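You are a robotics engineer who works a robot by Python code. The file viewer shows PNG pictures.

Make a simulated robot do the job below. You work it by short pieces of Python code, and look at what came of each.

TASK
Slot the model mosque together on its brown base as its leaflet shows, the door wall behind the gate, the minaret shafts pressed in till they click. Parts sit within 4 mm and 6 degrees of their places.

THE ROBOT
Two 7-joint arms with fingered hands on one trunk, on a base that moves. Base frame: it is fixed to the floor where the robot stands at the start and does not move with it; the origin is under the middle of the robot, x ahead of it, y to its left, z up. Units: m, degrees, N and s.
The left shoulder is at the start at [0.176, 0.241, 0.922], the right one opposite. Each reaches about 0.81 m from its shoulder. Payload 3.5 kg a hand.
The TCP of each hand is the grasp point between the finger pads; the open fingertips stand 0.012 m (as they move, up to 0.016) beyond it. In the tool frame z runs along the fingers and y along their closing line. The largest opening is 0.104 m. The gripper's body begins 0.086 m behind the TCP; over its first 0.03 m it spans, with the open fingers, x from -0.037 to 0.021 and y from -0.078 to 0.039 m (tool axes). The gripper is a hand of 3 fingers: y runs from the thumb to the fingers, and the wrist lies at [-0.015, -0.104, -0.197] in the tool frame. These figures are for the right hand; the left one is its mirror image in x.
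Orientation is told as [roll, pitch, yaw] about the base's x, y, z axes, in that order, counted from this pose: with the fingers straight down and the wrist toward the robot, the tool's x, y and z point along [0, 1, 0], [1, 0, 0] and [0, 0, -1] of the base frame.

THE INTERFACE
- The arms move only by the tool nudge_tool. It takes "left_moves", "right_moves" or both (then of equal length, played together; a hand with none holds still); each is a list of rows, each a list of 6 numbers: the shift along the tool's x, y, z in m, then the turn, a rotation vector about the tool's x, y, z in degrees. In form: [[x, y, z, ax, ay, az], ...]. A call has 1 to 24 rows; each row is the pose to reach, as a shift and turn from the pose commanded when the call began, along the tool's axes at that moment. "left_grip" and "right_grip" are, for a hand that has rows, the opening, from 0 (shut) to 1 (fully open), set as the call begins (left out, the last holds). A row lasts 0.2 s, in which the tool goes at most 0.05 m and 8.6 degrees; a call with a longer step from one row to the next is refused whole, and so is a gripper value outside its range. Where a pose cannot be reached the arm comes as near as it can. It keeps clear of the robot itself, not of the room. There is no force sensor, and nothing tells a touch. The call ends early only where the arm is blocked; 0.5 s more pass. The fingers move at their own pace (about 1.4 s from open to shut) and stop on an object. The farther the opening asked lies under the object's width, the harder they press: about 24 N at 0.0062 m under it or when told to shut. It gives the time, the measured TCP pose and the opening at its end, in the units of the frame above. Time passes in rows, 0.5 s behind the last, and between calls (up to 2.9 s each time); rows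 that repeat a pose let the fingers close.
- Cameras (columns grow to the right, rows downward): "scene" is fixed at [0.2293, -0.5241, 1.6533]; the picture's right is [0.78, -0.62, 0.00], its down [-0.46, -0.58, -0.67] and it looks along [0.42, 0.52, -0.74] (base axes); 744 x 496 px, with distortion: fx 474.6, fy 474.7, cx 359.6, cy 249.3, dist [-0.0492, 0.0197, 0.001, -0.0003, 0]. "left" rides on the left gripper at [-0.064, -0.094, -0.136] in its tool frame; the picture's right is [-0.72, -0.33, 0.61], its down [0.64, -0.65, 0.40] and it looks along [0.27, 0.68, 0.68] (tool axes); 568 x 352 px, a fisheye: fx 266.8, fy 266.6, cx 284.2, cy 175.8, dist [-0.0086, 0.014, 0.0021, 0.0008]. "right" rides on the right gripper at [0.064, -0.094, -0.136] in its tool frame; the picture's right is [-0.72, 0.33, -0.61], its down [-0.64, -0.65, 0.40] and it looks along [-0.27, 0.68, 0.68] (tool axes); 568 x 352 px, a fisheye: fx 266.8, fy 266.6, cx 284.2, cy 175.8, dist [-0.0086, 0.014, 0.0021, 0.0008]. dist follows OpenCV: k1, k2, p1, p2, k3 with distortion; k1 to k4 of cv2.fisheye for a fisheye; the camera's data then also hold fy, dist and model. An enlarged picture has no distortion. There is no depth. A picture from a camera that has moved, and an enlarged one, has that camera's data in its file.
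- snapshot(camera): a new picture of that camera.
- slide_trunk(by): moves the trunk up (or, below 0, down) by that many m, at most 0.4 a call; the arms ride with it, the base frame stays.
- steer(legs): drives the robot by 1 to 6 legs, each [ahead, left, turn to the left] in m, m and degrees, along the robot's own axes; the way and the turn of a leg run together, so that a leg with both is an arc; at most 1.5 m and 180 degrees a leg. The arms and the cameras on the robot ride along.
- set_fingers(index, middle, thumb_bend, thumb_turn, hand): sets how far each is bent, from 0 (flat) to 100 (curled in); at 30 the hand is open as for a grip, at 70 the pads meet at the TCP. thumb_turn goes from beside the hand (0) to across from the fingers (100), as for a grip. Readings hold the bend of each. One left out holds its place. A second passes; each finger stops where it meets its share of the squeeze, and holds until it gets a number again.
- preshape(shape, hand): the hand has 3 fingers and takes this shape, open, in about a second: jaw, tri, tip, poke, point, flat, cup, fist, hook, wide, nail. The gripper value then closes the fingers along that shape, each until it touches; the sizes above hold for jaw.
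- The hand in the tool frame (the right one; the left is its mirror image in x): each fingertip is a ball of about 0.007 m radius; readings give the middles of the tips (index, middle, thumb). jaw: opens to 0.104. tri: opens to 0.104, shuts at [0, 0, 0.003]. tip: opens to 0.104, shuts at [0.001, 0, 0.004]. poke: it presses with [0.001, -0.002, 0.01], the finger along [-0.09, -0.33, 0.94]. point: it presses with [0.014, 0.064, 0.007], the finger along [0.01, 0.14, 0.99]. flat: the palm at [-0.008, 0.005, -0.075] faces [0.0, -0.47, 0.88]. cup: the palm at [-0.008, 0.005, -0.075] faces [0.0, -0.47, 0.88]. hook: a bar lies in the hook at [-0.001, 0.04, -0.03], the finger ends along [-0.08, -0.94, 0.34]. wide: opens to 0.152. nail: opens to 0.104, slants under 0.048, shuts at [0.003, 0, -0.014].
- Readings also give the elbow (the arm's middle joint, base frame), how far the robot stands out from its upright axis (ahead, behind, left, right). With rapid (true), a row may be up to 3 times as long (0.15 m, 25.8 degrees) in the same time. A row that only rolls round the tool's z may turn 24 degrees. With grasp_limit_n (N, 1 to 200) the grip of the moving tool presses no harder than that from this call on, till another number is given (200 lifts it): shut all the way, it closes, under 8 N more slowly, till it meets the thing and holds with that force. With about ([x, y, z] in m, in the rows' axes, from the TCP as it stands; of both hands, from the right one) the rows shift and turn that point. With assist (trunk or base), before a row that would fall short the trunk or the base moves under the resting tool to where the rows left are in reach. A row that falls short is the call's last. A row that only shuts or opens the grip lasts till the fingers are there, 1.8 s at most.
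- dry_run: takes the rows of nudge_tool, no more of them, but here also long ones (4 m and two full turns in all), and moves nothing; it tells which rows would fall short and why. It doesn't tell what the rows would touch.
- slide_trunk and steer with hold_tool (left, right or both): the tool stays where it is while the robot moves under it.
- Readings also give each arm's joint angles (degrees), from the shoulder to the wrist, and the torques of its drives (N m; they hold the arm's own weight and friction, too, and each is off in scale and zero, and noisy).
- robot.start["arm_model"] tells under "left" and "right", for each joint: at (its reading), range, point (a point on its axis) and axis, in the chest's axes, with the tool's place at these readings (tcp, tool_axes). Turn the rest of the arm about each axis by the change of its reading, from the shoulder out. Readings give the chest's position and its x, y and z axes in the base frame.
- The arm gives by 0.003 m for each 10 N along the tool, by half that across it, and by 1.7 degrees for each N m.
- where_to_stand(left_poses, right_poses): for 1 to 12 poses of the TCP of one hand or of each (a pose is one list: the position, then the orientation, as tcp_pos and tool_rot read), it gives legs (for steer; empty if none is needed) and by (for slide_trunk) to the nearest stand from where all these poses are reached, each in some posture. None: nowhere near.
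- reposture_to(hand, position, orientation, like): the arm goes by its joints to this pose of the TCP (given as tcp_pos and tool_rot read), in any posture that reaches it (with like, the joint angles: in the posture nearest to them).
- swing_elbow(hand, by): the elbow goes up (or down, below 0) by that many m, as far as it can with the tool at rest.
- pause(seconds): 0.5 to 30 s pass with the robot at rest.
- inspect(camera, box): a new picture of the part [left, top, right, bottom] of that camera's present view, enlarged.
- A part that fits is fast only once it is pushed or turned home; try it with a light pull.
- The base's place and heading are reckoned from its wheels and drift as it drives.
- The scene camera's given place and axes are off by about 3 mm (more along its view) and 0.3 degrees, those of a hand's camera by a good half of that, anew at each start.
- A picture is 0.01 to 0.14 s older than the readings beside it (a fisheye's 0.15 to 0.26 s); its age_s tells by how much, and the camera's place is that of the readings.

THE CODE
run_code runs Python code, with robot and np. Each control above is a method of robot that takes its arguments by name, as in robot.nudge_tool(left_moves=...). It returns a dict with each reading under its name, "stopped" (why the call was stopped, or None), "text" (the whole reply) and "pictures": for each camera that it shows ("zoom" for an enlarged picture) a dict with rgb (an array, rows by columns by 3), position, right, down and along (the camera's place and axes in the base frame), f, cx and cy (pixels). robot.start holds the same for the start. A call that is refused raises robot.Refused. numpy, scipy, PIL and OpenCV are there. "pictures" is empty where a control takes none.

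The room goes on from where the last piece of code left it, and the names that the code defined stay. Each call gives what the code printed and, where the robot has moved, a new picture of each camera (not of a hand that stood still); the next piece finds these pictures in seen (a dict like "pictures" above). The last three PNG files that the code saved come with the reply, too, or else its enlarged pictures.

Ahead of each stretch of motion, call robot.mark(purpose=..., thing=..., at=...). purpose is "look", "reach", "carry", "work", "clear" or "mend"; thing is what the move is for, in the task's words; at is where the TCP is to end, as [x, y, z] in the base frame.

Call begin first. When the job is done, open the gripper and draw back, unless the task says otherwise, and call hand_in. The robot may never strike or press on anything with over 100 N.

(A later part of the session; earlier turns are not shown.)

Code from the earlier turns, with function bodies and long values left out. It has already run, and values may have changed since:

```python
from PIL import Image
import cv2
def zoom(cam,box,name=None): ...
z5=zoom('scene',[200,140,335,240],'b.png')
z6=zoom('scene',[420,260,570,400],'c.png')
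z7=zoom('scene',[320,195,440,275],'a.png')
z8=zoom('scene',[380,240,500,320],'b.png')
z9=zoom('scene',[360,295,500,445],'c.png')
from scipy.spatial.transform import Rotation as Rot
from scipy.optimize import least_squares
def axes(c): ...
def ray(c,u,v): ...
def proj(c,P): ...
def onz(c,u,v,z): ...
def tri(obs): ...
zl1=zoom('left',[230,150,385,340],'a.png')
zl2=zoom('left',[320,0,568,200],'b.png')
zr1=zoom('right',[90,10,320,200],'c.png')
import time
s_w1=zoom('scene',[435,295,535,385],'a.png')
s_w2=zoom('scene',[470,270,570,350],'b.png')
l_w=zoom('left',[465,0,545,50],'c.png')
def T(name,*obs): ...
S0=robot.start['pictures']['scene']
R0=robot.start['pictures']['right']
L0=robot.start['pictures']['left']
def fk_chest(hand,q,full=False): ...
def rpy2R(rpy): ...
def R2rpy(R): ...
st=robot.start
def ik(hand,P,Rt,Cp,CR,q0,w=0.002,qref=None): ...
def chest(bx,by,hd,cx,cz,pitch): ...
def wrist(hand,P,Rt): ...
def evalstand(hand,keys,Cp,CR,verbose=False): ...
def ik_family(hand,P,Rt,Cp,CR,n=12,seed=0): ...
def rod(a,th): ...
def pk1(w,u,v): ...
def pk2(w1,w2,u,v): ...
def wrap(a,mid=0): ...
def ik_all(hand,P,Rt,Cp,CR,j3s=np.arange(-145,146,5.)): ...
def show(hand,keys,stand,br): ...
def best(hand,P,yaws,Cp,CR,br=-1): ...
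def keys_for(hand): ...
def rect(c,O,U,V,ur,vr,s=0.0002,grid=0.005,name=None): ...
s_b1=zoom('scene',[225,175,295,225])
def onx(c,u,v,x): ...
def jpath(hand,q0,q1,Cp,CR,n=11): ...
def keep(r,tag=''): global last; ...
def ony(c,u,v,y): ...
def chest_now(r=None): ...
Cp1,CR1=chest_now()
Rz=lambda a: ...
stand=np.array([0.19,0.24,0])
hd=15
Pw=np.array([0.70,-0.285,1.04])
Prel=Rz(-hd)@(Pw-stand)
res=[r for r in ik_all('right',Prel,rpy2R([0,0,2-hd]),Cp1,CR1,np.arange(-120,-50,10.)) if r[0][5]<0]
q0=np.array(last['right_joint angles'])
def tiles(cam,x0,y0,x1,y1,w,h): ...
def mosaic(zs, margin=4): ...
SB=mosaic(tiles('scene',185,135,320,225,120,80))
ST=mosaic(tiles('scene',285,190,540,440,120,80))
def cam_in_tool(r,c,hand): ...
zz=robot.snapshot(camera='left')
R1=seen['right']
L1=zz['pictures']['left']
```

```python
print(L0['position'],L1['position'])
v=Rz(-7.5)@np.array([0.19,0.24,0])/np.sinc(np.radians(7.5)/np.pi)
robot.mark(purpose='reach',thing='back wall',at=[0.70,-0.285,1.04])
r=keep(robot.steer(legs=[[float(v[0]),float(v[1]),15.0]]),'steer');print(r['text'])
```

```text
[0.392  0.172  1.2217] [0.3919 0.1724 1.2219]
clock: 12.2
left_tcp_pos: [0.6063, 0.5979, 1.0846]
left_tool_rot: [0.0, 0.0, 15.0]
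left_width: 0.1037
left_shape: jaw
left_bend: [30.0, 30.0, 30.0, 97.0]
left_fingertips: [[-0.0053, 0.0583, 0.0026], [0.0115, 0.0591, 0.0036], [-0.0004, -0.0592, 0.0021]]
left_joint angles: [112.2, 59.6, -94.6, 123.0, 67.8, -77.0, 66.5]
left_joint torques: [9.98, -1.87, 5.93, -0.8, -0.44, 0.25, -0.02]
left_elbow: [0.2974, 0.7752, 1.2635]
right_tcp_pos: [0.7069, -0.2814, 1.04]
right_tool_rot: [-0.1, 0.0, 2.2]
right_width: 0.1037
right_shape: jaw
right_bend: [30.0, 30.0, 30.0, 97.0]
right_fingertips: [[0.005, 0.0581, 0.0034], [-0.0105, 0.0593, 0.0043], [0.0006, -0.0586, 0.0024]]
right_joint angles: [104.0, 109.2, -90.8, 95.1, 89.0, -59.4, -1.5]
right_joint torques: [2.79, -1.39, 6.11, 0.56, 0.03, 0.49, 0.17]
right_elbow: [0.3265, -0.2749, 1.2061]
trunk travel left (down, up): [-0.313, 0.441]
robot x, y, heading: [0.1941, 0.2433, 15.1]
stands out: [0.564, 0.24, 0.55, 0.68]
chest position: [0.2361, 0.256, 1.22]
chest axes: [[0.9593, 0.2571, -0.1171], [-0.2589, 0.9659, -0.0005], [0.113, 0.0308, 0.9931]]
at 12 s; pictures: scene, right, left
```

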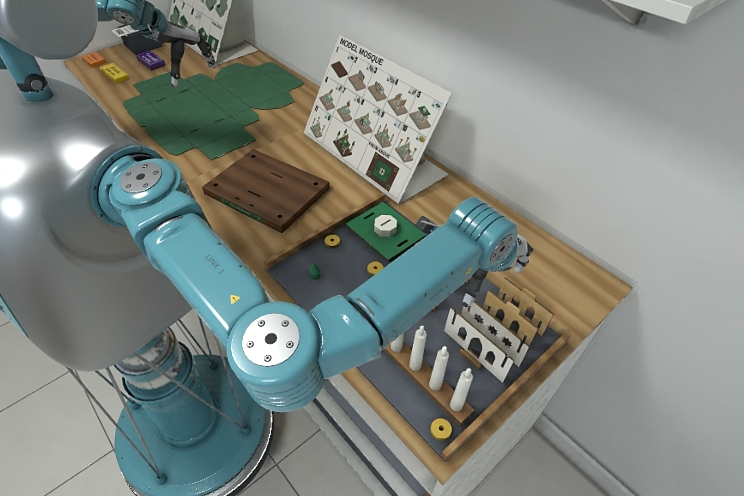

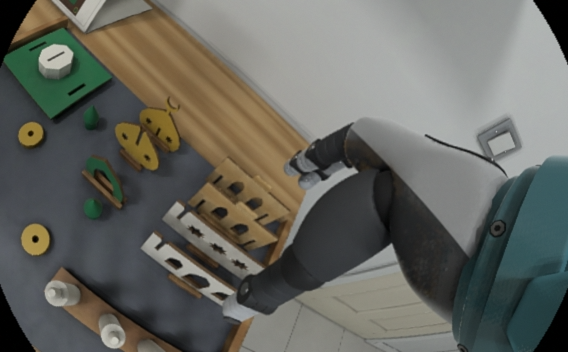

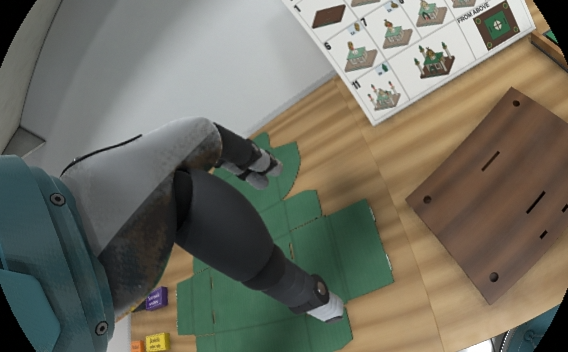

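```python
def vcam(pos,target,f,W,H,up=(0,0,1)):
    a=np.array(target,float)-pos;a/=np.linalg.norm(a);r=np.cross(a,up);r/=np.linalg.norm(r);d=np.cross(a,r)
    return dict(position=np.array(pos,float),right=r,down=d,along=a,f=float(f),cx=(W-1)/2,cy=(H-1)/2,W=W,H=H)
def paint(v,zs):
    W,H=v['W'],v['H'];acc=np.zeros((H,W,3),np.float32);wt=np.zeros((H,W),np.float32)
    Kv=np.array([[v['f'],0,v['cx']],[0,v['f'],v['cy']],[0,0,1]])
    for z in zs:
        Kz=np.array([[z['f'],0,z['cx']],[0,z['f'],z['cy']],[0,0,1]])
        Hm=Kz@axes(z)@axes(v).T@np.linalg.inv(Kv)
        h,w=z['rgb'].shape[:2];yy,xx=np.mgrid[0:h,0:w];m=np.clip(np.minimum(np.minimum(xx,w-1-xx),np.minimum(yy,h-1-yy))-2,0,60).astype(np.float32)**2
        fl=cv2.WARP_INVERSE_MAP
        mm=cv2.warpPerspective(m,Hm,(W,H),flags=fl|cv2.INTER_LINEAR)
        acc+=cv2.warpPerspective(z['rgb'].astype(np.float32),Hm,(W,H),flags=fl|cv2.INTER_CUBIC)*mm[...,None];wt+=mm
    v['rgb']=np.clip(acc/np.maximum(wt,1e-6)[...,None],0,255).astype(np.uint8);return v
def view(cam,target,rad,W=900,H=700,name=None,tile=None,up=(0,0,1)):
    """virtual pinhole picture aimed at target, half-width rad (m), from enlarged tiles"""
    c=robot.snapshot(camera=cam)['pictures'][cam]
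    dist=np.linalg.norm(np.array(target)-c['position']);v=vcam(c['position'],target,W/2*dist/rad,W,H,up)
    g=[(u,w) for u in np.linspace(0,W-1,25) for w in np.linspace(0,H-1,25)]
    D=np.array([ray(v,u,w)[1] for u,w in g]);ok=D@c['along']>0.42
    px=proj(c,c['position']+D[ok]);h,w=c['rgb'].shape[:2]
    px=px[(px[:,0]>=0)&(px[:,0]<w)&(px[:,1]>=0)&(px[:,1]<h)]
    tw,th=(tile,tile) if tile else ((120,80) if cam=='scene' else (70,70))
    x0,y0=np.maximum(px.min(0)-3,0);x1,y1=np.minimum(px.max(0)+3,[w,h]);zs=[]
    nx=max(1,int(np.ceil((x1-x0-8)/(tw-8))));ny=max(1,int(np.ceil((y1-y0-8)/(th-8))))
    ww=(x1-x0-8)/nx+8;hh=(y1-y0-8)/ny+8
    for i in range(nx):
        for j in range(ny):
            b=[x0+i*(ww-8),y0+j*(hh-8)];b+=[b[0]+ww,b[1]+hh]
            if ((px[:,0]>b[0]-4)&(px[:,0]<b[2]+4)&(px[:,1]>b[1]-4)&(px[:,1]<b[3]+4)).any():
                try: zs.append(zoom(cam,[b[0],b[1],min(b[2],w),min(b[3],h)]))
                except robot.Refused as e: print('tile refused',np.round(b),e)
    v=paint(v,zs);v['cam']=cam;v['raw']={k:c[k] for k in ('position','right','down','along')};v['dpos']=np.array(zs[0]['position'])-c['position'];v['n']=len(zs);v['zf']=zs[0]['f']
    v['reading']={k:last[k] for k in last if k not in('pictures','text')}
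    if name: Image.fromarray(v['rgb']).save(name)
    return v
t0=time.time()
vLleaf=view('left',[0.94,0.335,0.95],0.24,W=1300,H=900,name='a.png');print(vLleaf['n'],vLleaf['zf'],vLleaf['dpos'],time.time()-t0)
vL1=view('left',[0.635,0.40,0.844],0.17,W=1200,H=1000,name='b.png',up=(1,0,0));print(vL1['n'],vL1['zf'],vL1['f'],time.time()-t0)
```

```text
10 1649.4 [0. 0. 0.] 14.863549709320068
14 1582.8 1437.564246194832 37.34379839897156
at 12 s; pictures: a.png, b.png
```

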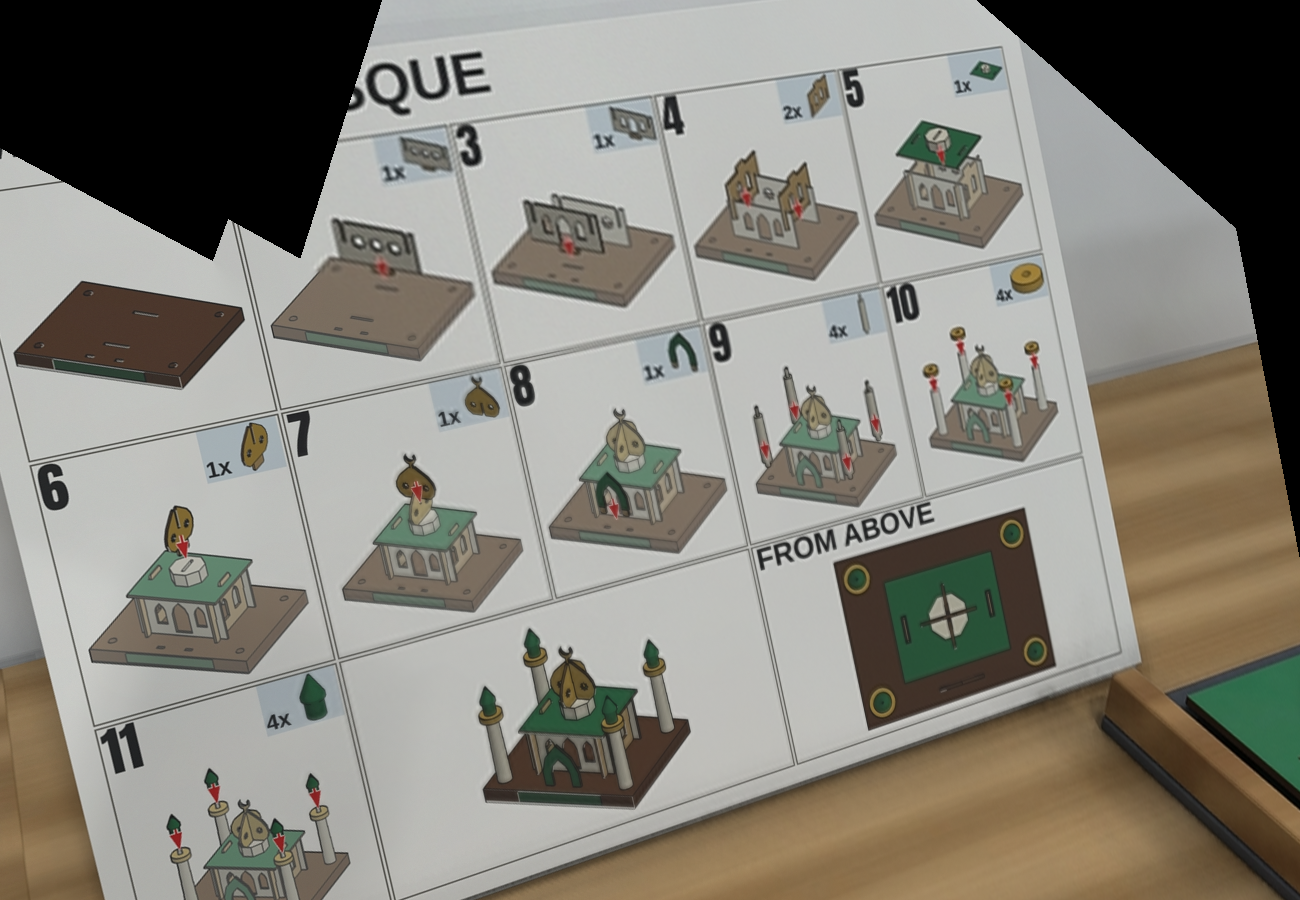

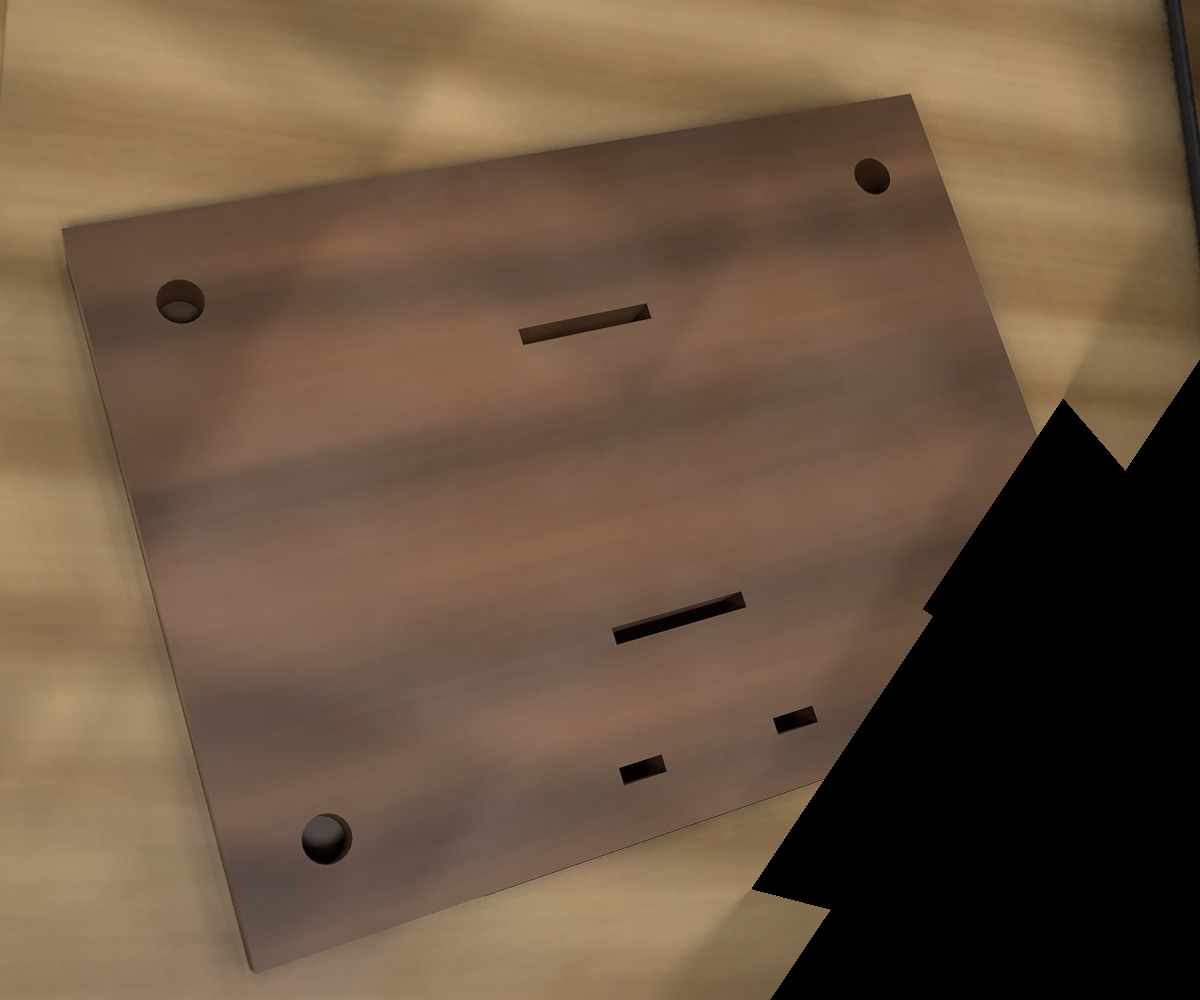

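```python
vR1=view('right',[0.75,-0.295,0.88],0.115,W=1200,H=1100,name='a.png',up=(1,0,0));print(vR1['n'],vR1['zf'],vR1['f'])
vR2=view('right',[0.74,-0.12,0.86],0.10,W=1100,H=1100,name='b.png',up=(1,0,0));print(vR2['n'],vR2['zf'],vR2['f'])
```

```text
16 1582.8 1750.9498367494293
16 315.0 1958.9923749213522
at 12 s; pictures: a.png, b.png
```

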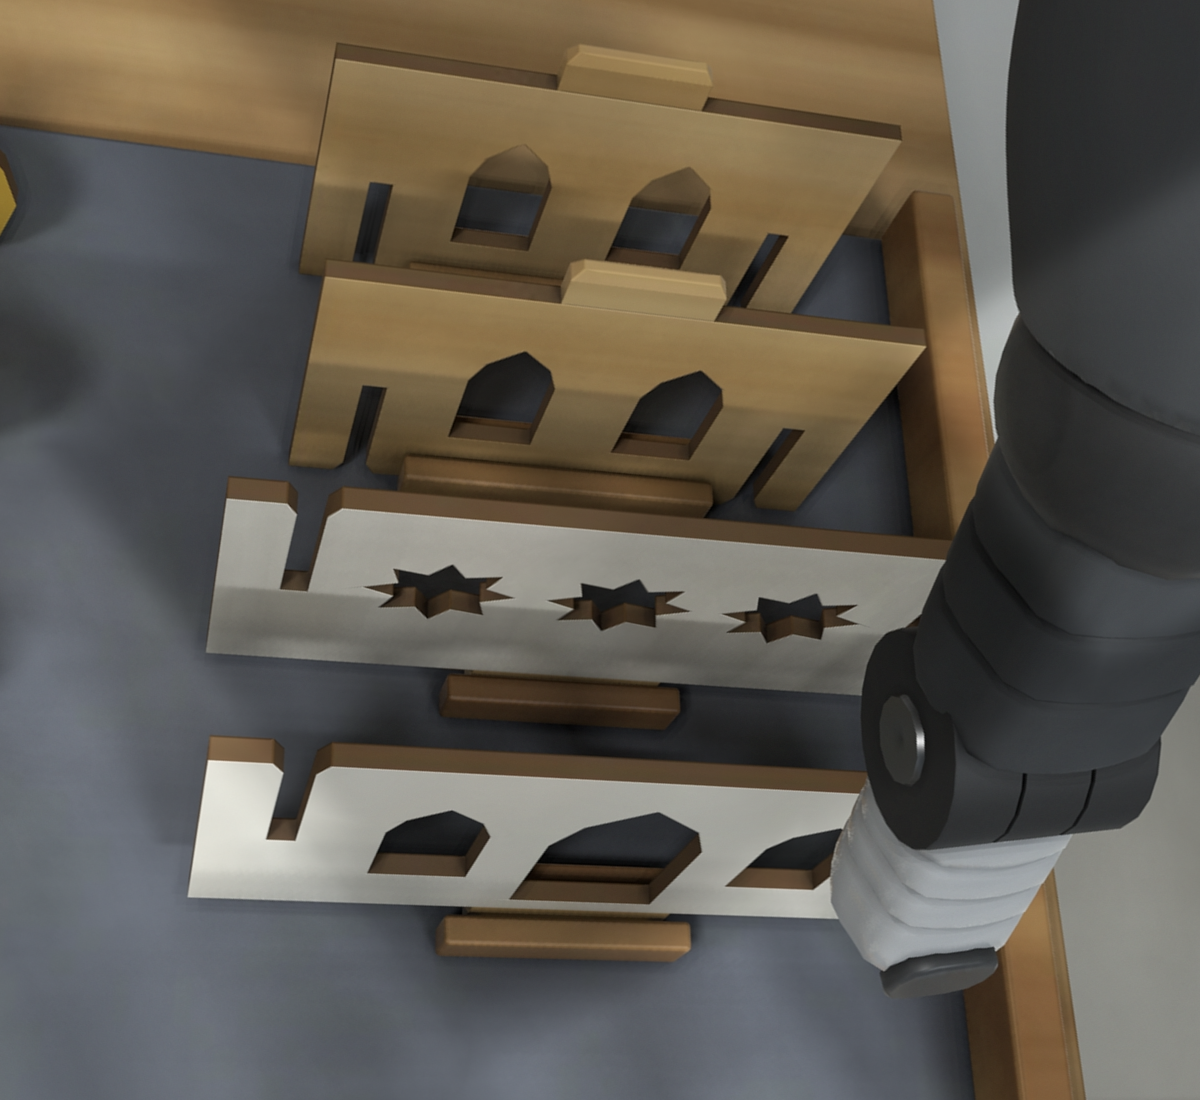

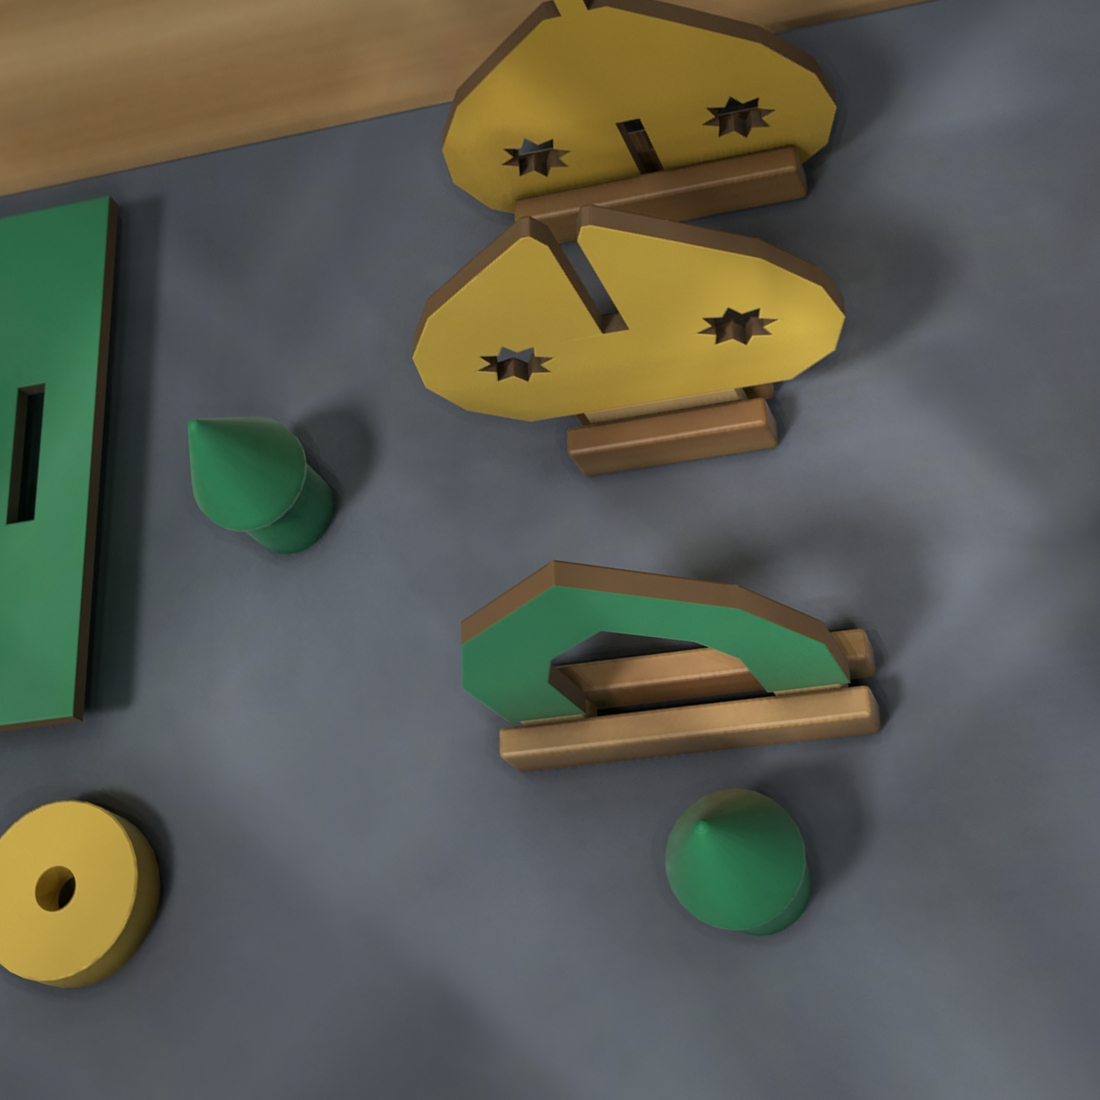

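```python
vR3=view('right',[0.75,0.06,0.845],0.11,W=1000,H=900,name='a.png',up=(1,0,0));print(vR3['n'],vR3['zf'],vR3['f'])
vR4=view('right',[0.585,-0.215,0.90],0.10,W=1200,H=700,name='b.png',up=(1,0,0));print(vR4['n'],vR4['zf'],vR4['f'])
```

```text
6 365.9 2073.402501658638
11 833.5 1657.613344540879
at 12 s; pictures: a.png, b.png
```

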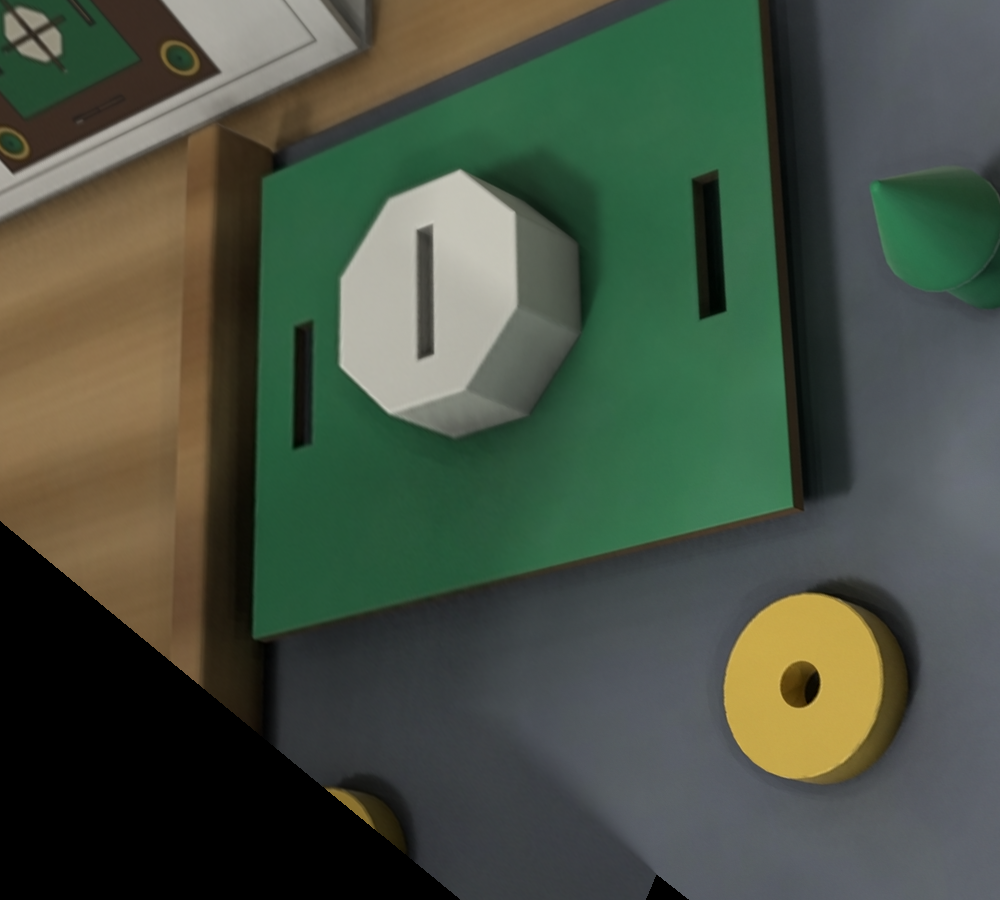

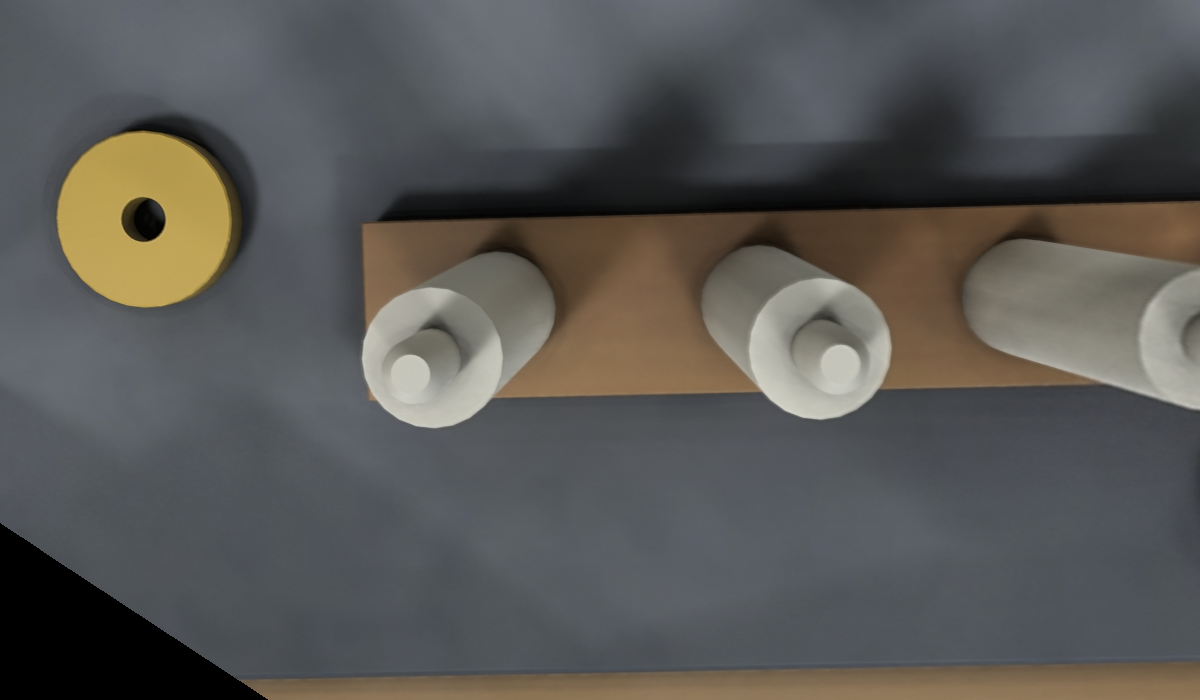

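```python
for z in (z5,z6,z7,z8,z9,s_w1,s_w2,s_b1,SB,ST,S0): z['cam']='scene'
for z in (zl1,zl2,l_w,L0,L1): z['cam']='left';z['F0']=True
for z in (zr1,R0,R1): z['cam']='right';z['F0']=True
CAL=dict(scene=np.zeros(6),left=np.zeros(6),right=np.zeros(6),F0=np.zeros(3))
def corr(c,cal=None):
    cal=cal or CAL
    raw=c.get('raw',c);A=axes(raw);e=cal[c['cam']]
    Rw=A.T@Rot.from_rotvec(e[3:]).as_matrix()@np.linalg.inv(A.T);pos=np.array(c['position'])+A.T@e[:3];B=axes(c)@Rw.T
    if c.get('F0') or c['cam']=='scene':
        f=cal['F0'];Rf=Rot.from_rotvec([0,0,f[2]]).as_matrix();o=np.array([0.19,0.24,0]);pos=Rf@(pos-o)+o+[f[0],f[1],0];B=B@Rf.T
    d=dict(c);d['position']=pos;d['right'],d['down'],d['along']=B;return d
PT={
'A':[(vL1,62,229),(SB,424,92)],'B':[(vL1,910,94),(SB,898,296),(zl1,236,37),(zr1,102,33)],'D':[(vL1,253,972),(SB,108,326),(zl1,163,511)],
'hA':[(vL1,180,301),(SB,427,137)],'hB':[(vL1,872,176),(SB,815,308),(zl1,235,75),(zr1,51,15)],'hD':[(vL1,327,838),(SB,193,313),(zl1,165,445)],'hC':[(SB,593,509),(zl1,365,174)],
'dTL':[(vR1,208,759),(s_w1,177,72),(l_w,236,397)],'dBL':[(vR1,188,897),(s_w1,144,197),(l_w,221,486)],'dpeak':[(vR1,660,813),(s_w1,309,235)],'ddl':[(vR1,510,898),(s_w1,274,299)],'ddr':[(vR1,649,903),(s_w1,335,353)],
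'bTL':[(vR1,226,498),(s_w1,263,6),(l_w,177,401)],
's1TL':[(vR1,325,278),(s_w2,169,129),(l_w,130,409)],'s1TR':[(vR1,925,345),(s_w2,480,369),(l_w,253,292)],'s2TL':[(vR1,335,59),(s_w2,269,50),(l_w,85,411)],'s2TR':[(vR1,900,141),(s_w2,580,278),(l_w,192,306)],
'gtop':[(vR2,553,585),(z8,287,223),(zr1,465,356)],'capa':[(vR2,193,424),(z8,221,73),(zr1,402,294)],'capb':[(vR2,701,826),(z8,235,364),(zr1,440,402)],
'sAL':[(vR2,515,364),(z8,355,180),(zr1,445,339)],'sAR':[(vR2,738,326),(z8,445,251),(zr1,473,365)],
'r1':[(vR3,252,637),(z7,159,181),(zr1,198,182)],'r2':[(vR3,793,507),(z7,421,403),(zr1,337,302)],'r4':[(vR3,262,179),(z7,391,45)],'drum':[(vR3,425,292),(z7,406,174),(zr1,314,209)],
'ring2':[(vR3,800,684),(z7,343,451),(zr1,310,319),(zl2,201,438)],'ring3':[(vR4,143,219),(z9,202,79),(zr1,356,447),(zl2,325,401)],
'sh1':[(vR4,410,373),(z9,273,41)],'sh2':[(vR4,841,363),(z9,344,105)],
}
def pack(cal): return np.r_[cal['scene'],cal['left'],cal['right'],cal['F0']]
def unpack(x): return dict(scene=x[:6],left=x[6:12],right=x[12:18],F0=x[18:21])
SIG=np.r_[[.003]*3,[np.radians(.3)]*3,[.0017]*3,[np.radians(.17)]*3,[.0017]*3,[np.radians(.17)]*3,.006,.006,np.radians(.6)]
names=list(PT);X0=np.array([tri(PT[n])[0] for n in names])
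def res(x):
    cal=unpack(x[:21]);X=x[21:].reshape(-1,3);r=[x[:21]/SIG];cc={}
    for n,P in zip(names,X):
        for c,u,v in PT[n]:
            if id(c) not in cc: cc[id(c)]=corr(c,cal)
            r.append((proj(cc[id(c)],P)[0]-[u,v])/1.2)
    return np.concatenate(r)
s=least_squares(res,np.r_[np.zeros(21),X0.ravel()],x_scale=0.001,loss='soft_l1')
CAL=unpack(s.x[:21].copy());XP=dict(zip(names,s.x[21:].reshape(-1,3)))
def pcal(cal):
    for k,e in cal.items(): print(k,np.round(e[:-3 if k!='F0' else 2]*1000,2),np.round(np.degrees(e[-3 if k!='F0' else 2:]),3))
pcal(CAL)
for n in names: print(n,XP[n],[tuple(np.round(proj(corr(c),XP[n])[0]-[u,v],1).tolist()) for c,u,v in PT[n]])
```

```text
scene [ 1.44  0.11 -0.85] [0.152 0.161 0.18 ]
left [ 0.25 -0.26  0.01] [-0.09   0.062 -0.125]
right [-0.5   0.05 -0.31] [ 0.29   0.283 -0.128]
F0 [3.1  2.61] [0.105]
A [0.6988 0.5486 0.8418] [(-0.0, 0.1), (0.2, -0.2)]
B [0.7832 0.2914 0.8421] [(0.0, -0.1), (0.0, 0.7), (-0.1, 0.5), (0.5, -1.4)]
D [0.5089 0.487  0.8414] [(0.1, -0.1), (-0.3, 0.4), (-0.5, -0.2)]
hA [0.6819 0.517  0.8422] [(0.0, -0.2), (-0.3, 0.2)]
hB [0.7507 0.3072 0.8425] [(-0.0, -0.1), (0.1, 0.1), (0.5, 0.1), (-0.1, -0.4)]
hD [0.541  0.4707 0.8427] [(-0.0, 0.1), (0.2, -0.2), (0.1, 0.1)]
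hC [0.6098 0.2608 0.8428] [(0.2, -0.3), (0.4, 0.4)]
dTL [ 0.692  -0.2252  0.9174] [(-0.5, -0.1), (0.5, 0.8), (0.1, -0.7)]
dBL [ 0.6893 -0.2256  0.8423] [(0.2, 0.1), (-0.2, -0.2), (-0.2, 0.2)]
dpeak [ 0.6922 -0.2989  0.9065] [(-0.3, 0.6), (25.5, -0.6)]
ddl [ 0.6915 -0.2857  0.8481] [(0.1, -0.1), (-0.3, 0.1)]
ddr [ 0.6922 -0.3134  0.8483] [(0.0, -0.0), (-0.1, 0.0)]
bTL [ 0.7357 -0.224   0.9177] [(0.3, -0.1), (-0.6, -0.1), (-0.1, 0.3)]
s1TL [ 0.7895 -0.2376  0.9034] [(-0.6, -0.3), (0.4, 0.6), (1.5, -0.2)]
s1TR [ 0.7929 -0.3556  0.904 ] [(-0.3, 0.2), (0.3, -0.0), (-0.2, -0.6)]
s2TL [ 0.8396 -0.2363  0.9039] [(0.4, 0.1), (-0.3, -0.6), (0.2, 1.1)]
s2TR [ 0.8433 -0.3544  0.9038] [(0.4, -0.8), (-0.9, 0.9), (-0.2, 0.4)]
gtop [ 0.7118 -0.1388  0.9167] [(0.8, -0.3), (-3.6, -1.1), (-0.8, 0.1)]
capa [ 0.7694 -0.0534  0.8747] [(0.1, -0.0), (-0.2, -0.2), (-0.0, 0.6)]
capb [ 0.6842 -0.1507  0.8759] [(0.3, 0.1), (0.1, -0.7), (-1.3, 0.2)]
sAL [ 0.7761 -0.1156  0.8679] [(-0.1, 0.1), (0.3, 0.3), (0.2, -0.6)]
sAR [ 0.7765 -0.1582  0.8693] [(-0.4, 0.1), (0.3, 0.6), (1.2, -0.3)]
r1 [0.7204 0.1382 0.8434] [(0.9, 0.3), (-0.3, -1.5), (0.4, -0.8)]
r2 [ 0.7236 -0.0148  0.845 ] [(-0.4, 0.1), (0.6, 0.2), (-0.3, 1.2)]
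r4 [0.8382 0.1362 0.849 ] [(0.1, 0.2), (0.1, -0.3)]
drum [0.783  0.0643 0.8651] [(0.5, 0.0), (-0.5, -0.9), (0.4, 0.1)]
ring2 [ 0.6907 -0.01    0.8373] [(-0.3, 0.1), (0.3, 1.1), (0.3, -0.6), (-0.8, -0.2)]
ring3 [ 0.6077 -0.121   0.8377] [(-0.3, 0.0), (0.1, 1.0), (0.4, 0.4), (-0.5, -0.5)]
sh1 [ 0.5894 -0.194   0.9762] [(-0.1, 0.0), (0.3, 0.1)]
sh2 [ 0.5909 -0.2459  0.9763] [(0.1, -0.0), (-0.3, -0.0)]
at 12 s; pictures: none, as the robot has not moved
```

```python
PT['dpeak']=[(vR1,660,813)];PT.pop('dpeak')
def plane_from(pL,pR,pB):
    U=pR-pL;U/=np.linalg.norm(U);V=pL-pB;V-=U*(U@V);V/=np.linalg.norm(V);return U,V
U=XP['s1TR']-XP['s1TL'];U/=np.linalg.norm(U);print(np.degrees(np.arctan2(U[0],-U[1])))
V=XP['dTL']-XP['dBL'];V-=U*(U@V);V/=np.linalg.norm(V)
i1=rect(corr(vR1),XP['dBL']+U*0.074,U,V,(-0.08,0.08),(-0.02,0.085),s=0.00015,name='a.png')
def onplane(c,u,v,O,N):
    o,d=ray(c,u,v);return o+d*((O-o)@N)/(d@N)
# dome A
UA=XP['sAR']-XP['sAL'];UA/=np.linalg.norm(UA);OA=(XP['sAR']+XP['sAL'])/2;print(UA,OA)
pA=T('A slot bottom',(corr(vR2),615,331),(corr(z8),402,206))
pAl=T('A left',(corr(vR2),413,359),(corr(z8),316,156))
pAt=T('A topL',(corr(vR2),520,236),(corr(z8),404,126))
pAt2=T('A topR',(corr(vR2),581,225),(corr(z8),427,145))
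pAr=T('A right',(corr(vR2),845,317),(corr(z8),487,266))
pBl=T('B starL',(corr(vR2),537,157),(corr(z8),455,133))
pBr=T('B starR',(corr(vR2),739,117),(corr(z8),543,202))
pBs=T('B slot top',(corr(vR2),628,121),(corr(z8),502,155))
gl=T('gate L foot',(corr(vR2),519,722),(corr(z8),204,297))
gr=T('gate R foot',(corr(vR2),848,683),(corr(z8),340,414))
gi=T('gate in top',(corr(vR2),600,631),(corr(z8),281,267))
```

```text
1.6763785919464154
[ 0.0103 -0.9994  0.0339] [ 0.7763 -0.1369  0.8686]
A slot bottom [ 0.7776 -0.1361  0.872 ] [0.04, 0.04]
A left [ 0.8026 -0.0775  0.8264] [1.23, 1.23]
A topL [ 0.7771 -0.1305  0.9094] [0.08, 0.08]
A topR [ 0.778  -0.1406  0.9082] [0.01, 0.01]
A right [ 0.7646 -0.1814  0.8927] [1.98, 1.98]
B starL [ 0.8302 -0.1149  0.8534] [0.21, 0.21]
B starR [ 0.8314 -0.1566  0.8531] [0.32, 0.32]
B slot top [ 0.8307 -0.1358  0.8598] [0.01, 0.01]
gate L foot [ 0.7141 -0.1086  0.844 ] [0.65, 0.65]
gate R foot [ 0.7185 -0.1701  0.8382] [0.61, 0.61]
gate in top [ 0.7129 -0.1394  0.8928] [0.48, 0.48]
at 12 s; pictures: a.png
```

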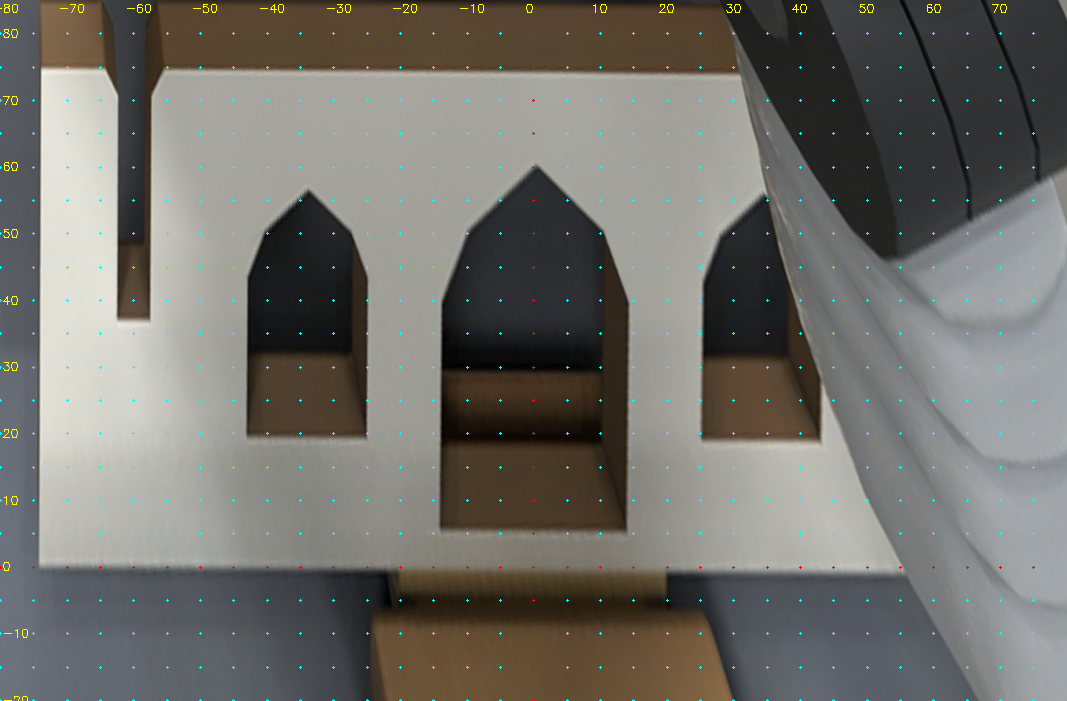

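```python
U0=np.array([np.sin(np.radians(1.7)),-np.cos(np.radians(1.7)),0]);N0=np.cross([0,0,1],U0)
def Vt(deg): return np.array([0,0,1.])*np.cos(np.radians(deg))+N0*np.sin(np.radians(deg))
print(N0)
def side(*ims):
    H=max(i.shape[0] for i in ims);return np.hstack([np.pad(i,((0,H-i.shape[0]),(0,4),(0,0))) for i in ims])
def save(im,name): Image.fromarray(im).save(name)
cST=corr(ST)
a1=rect(corr(vR2),[0.7768,-0.1365,0.842],U0,Vt(1),(-0.05,0.05),(-0.02,0.08),s=0.00016)
a2=rect(cST,[0.7768,-0.1365,0.842],U0,Vt(1),(-0.05,0.05),(-0.02,0.08),s=0.00016)
save(side(a1,a2),'a.png')
b1=rect(corr(vR2),[0.8308,-0.1358,0.8283],U0,Vt(0),(-0.05,0.05),(-0.01,0.11),s=0.00016)
b2=rect(cST,[0.8308,-0.1358,0.8283],U0,Vt(0),(-0.05,0.05),(-0.01,0.11),s=0.00016)
save(side(b1,b2),'b.png')
c1=rect(corr(vR2),[0.7155,-0.139,0.842],U0,Vt(-2.5),(-0.05,0.05),(-0.02,0.09),s=0.00016)
c2=rect(cST,[0.7155,-0.139,0.842],U0,Vt(-2.5),(-0.05,0.05),(-0.02,0.09),s=0.00016)
save(side(c1,c2),'c.png')
```

```text
[ 0.9996  0.0297 -0.    ]
at 12 s; pictures: a.png, b.png, c.png
```

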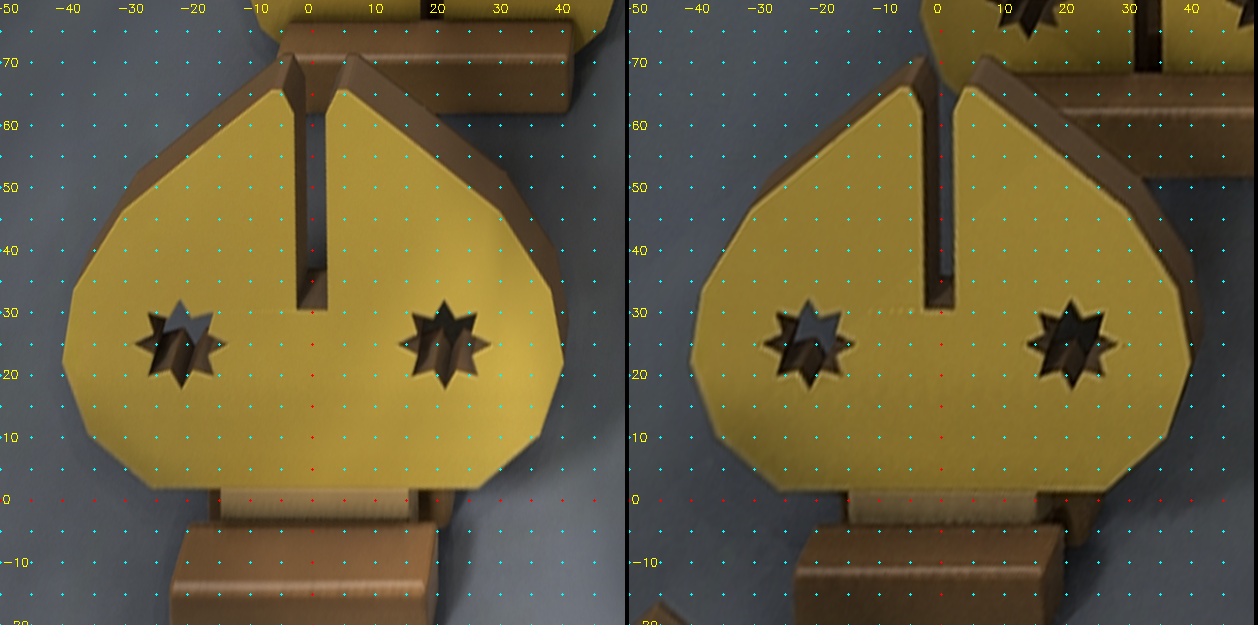

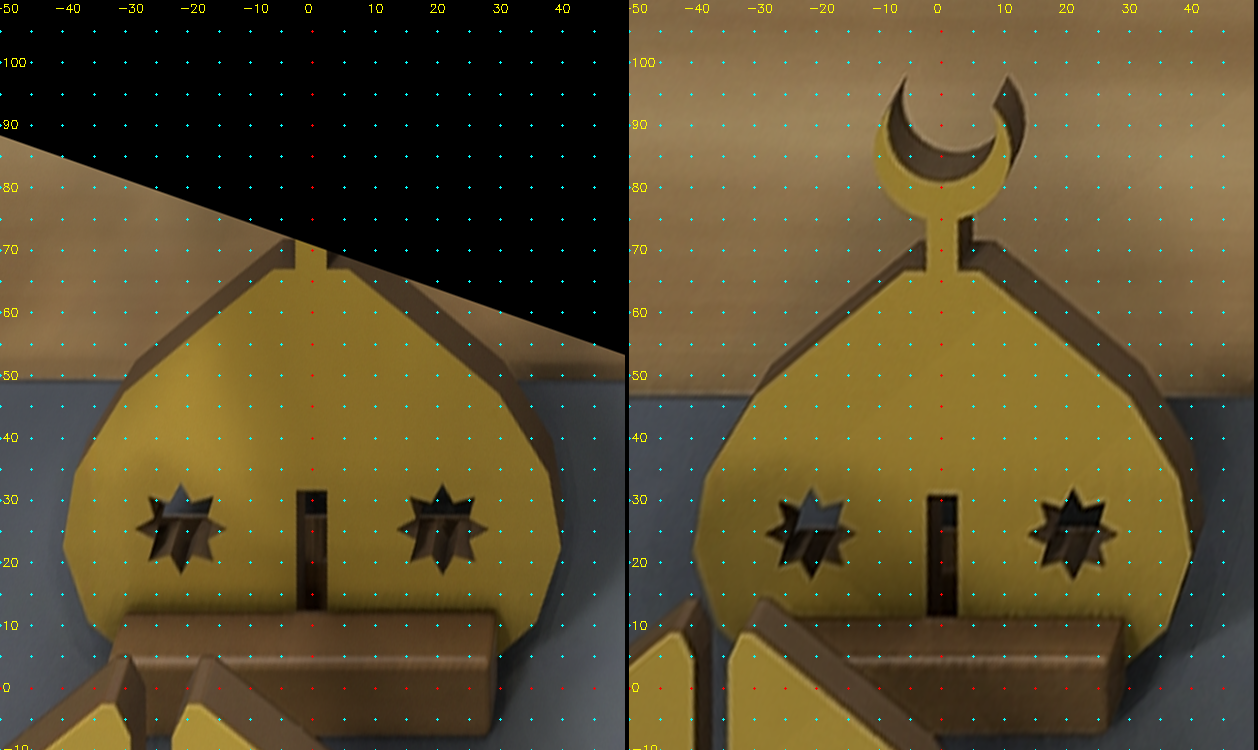

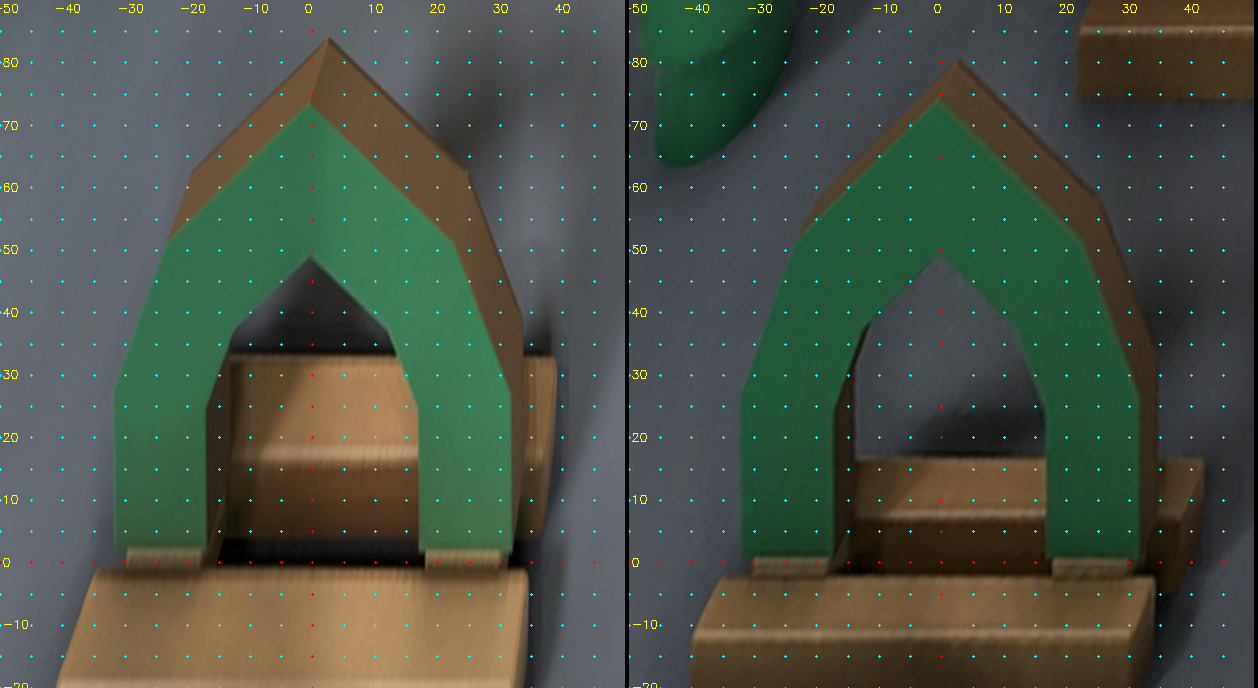

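```python
pBL=T('back BL',(corr(vR1),206,652),(corr(l_w),165,482))
a1=rect(corr(vR1),XP['bTL']+U0*0.074-Vt(2)*0.075,U0,Vt(2),(-0.08,0.08),(-0.01,0.085),s=0.00015,name='a.png')
a2=rect(corr(vR1),(XP['s1TL']+XP['s1TR'])/2-Vt(0)*0.075,U0,Vt(0),(-0.07,0.07),(-0.01,0.095),s=0.00015,name='b.png')
rect(cST,[0.781,0.062,0.846],U0,N0,(-0.09,0.09),(-0.07,0.07),s=0.00018,name='c.png');
```

```text
back BL [ 0.738  -0.2241  0.844 ] [0.16, 0.16]
at 12 s; pictures: a.png, b.png, c.png
```

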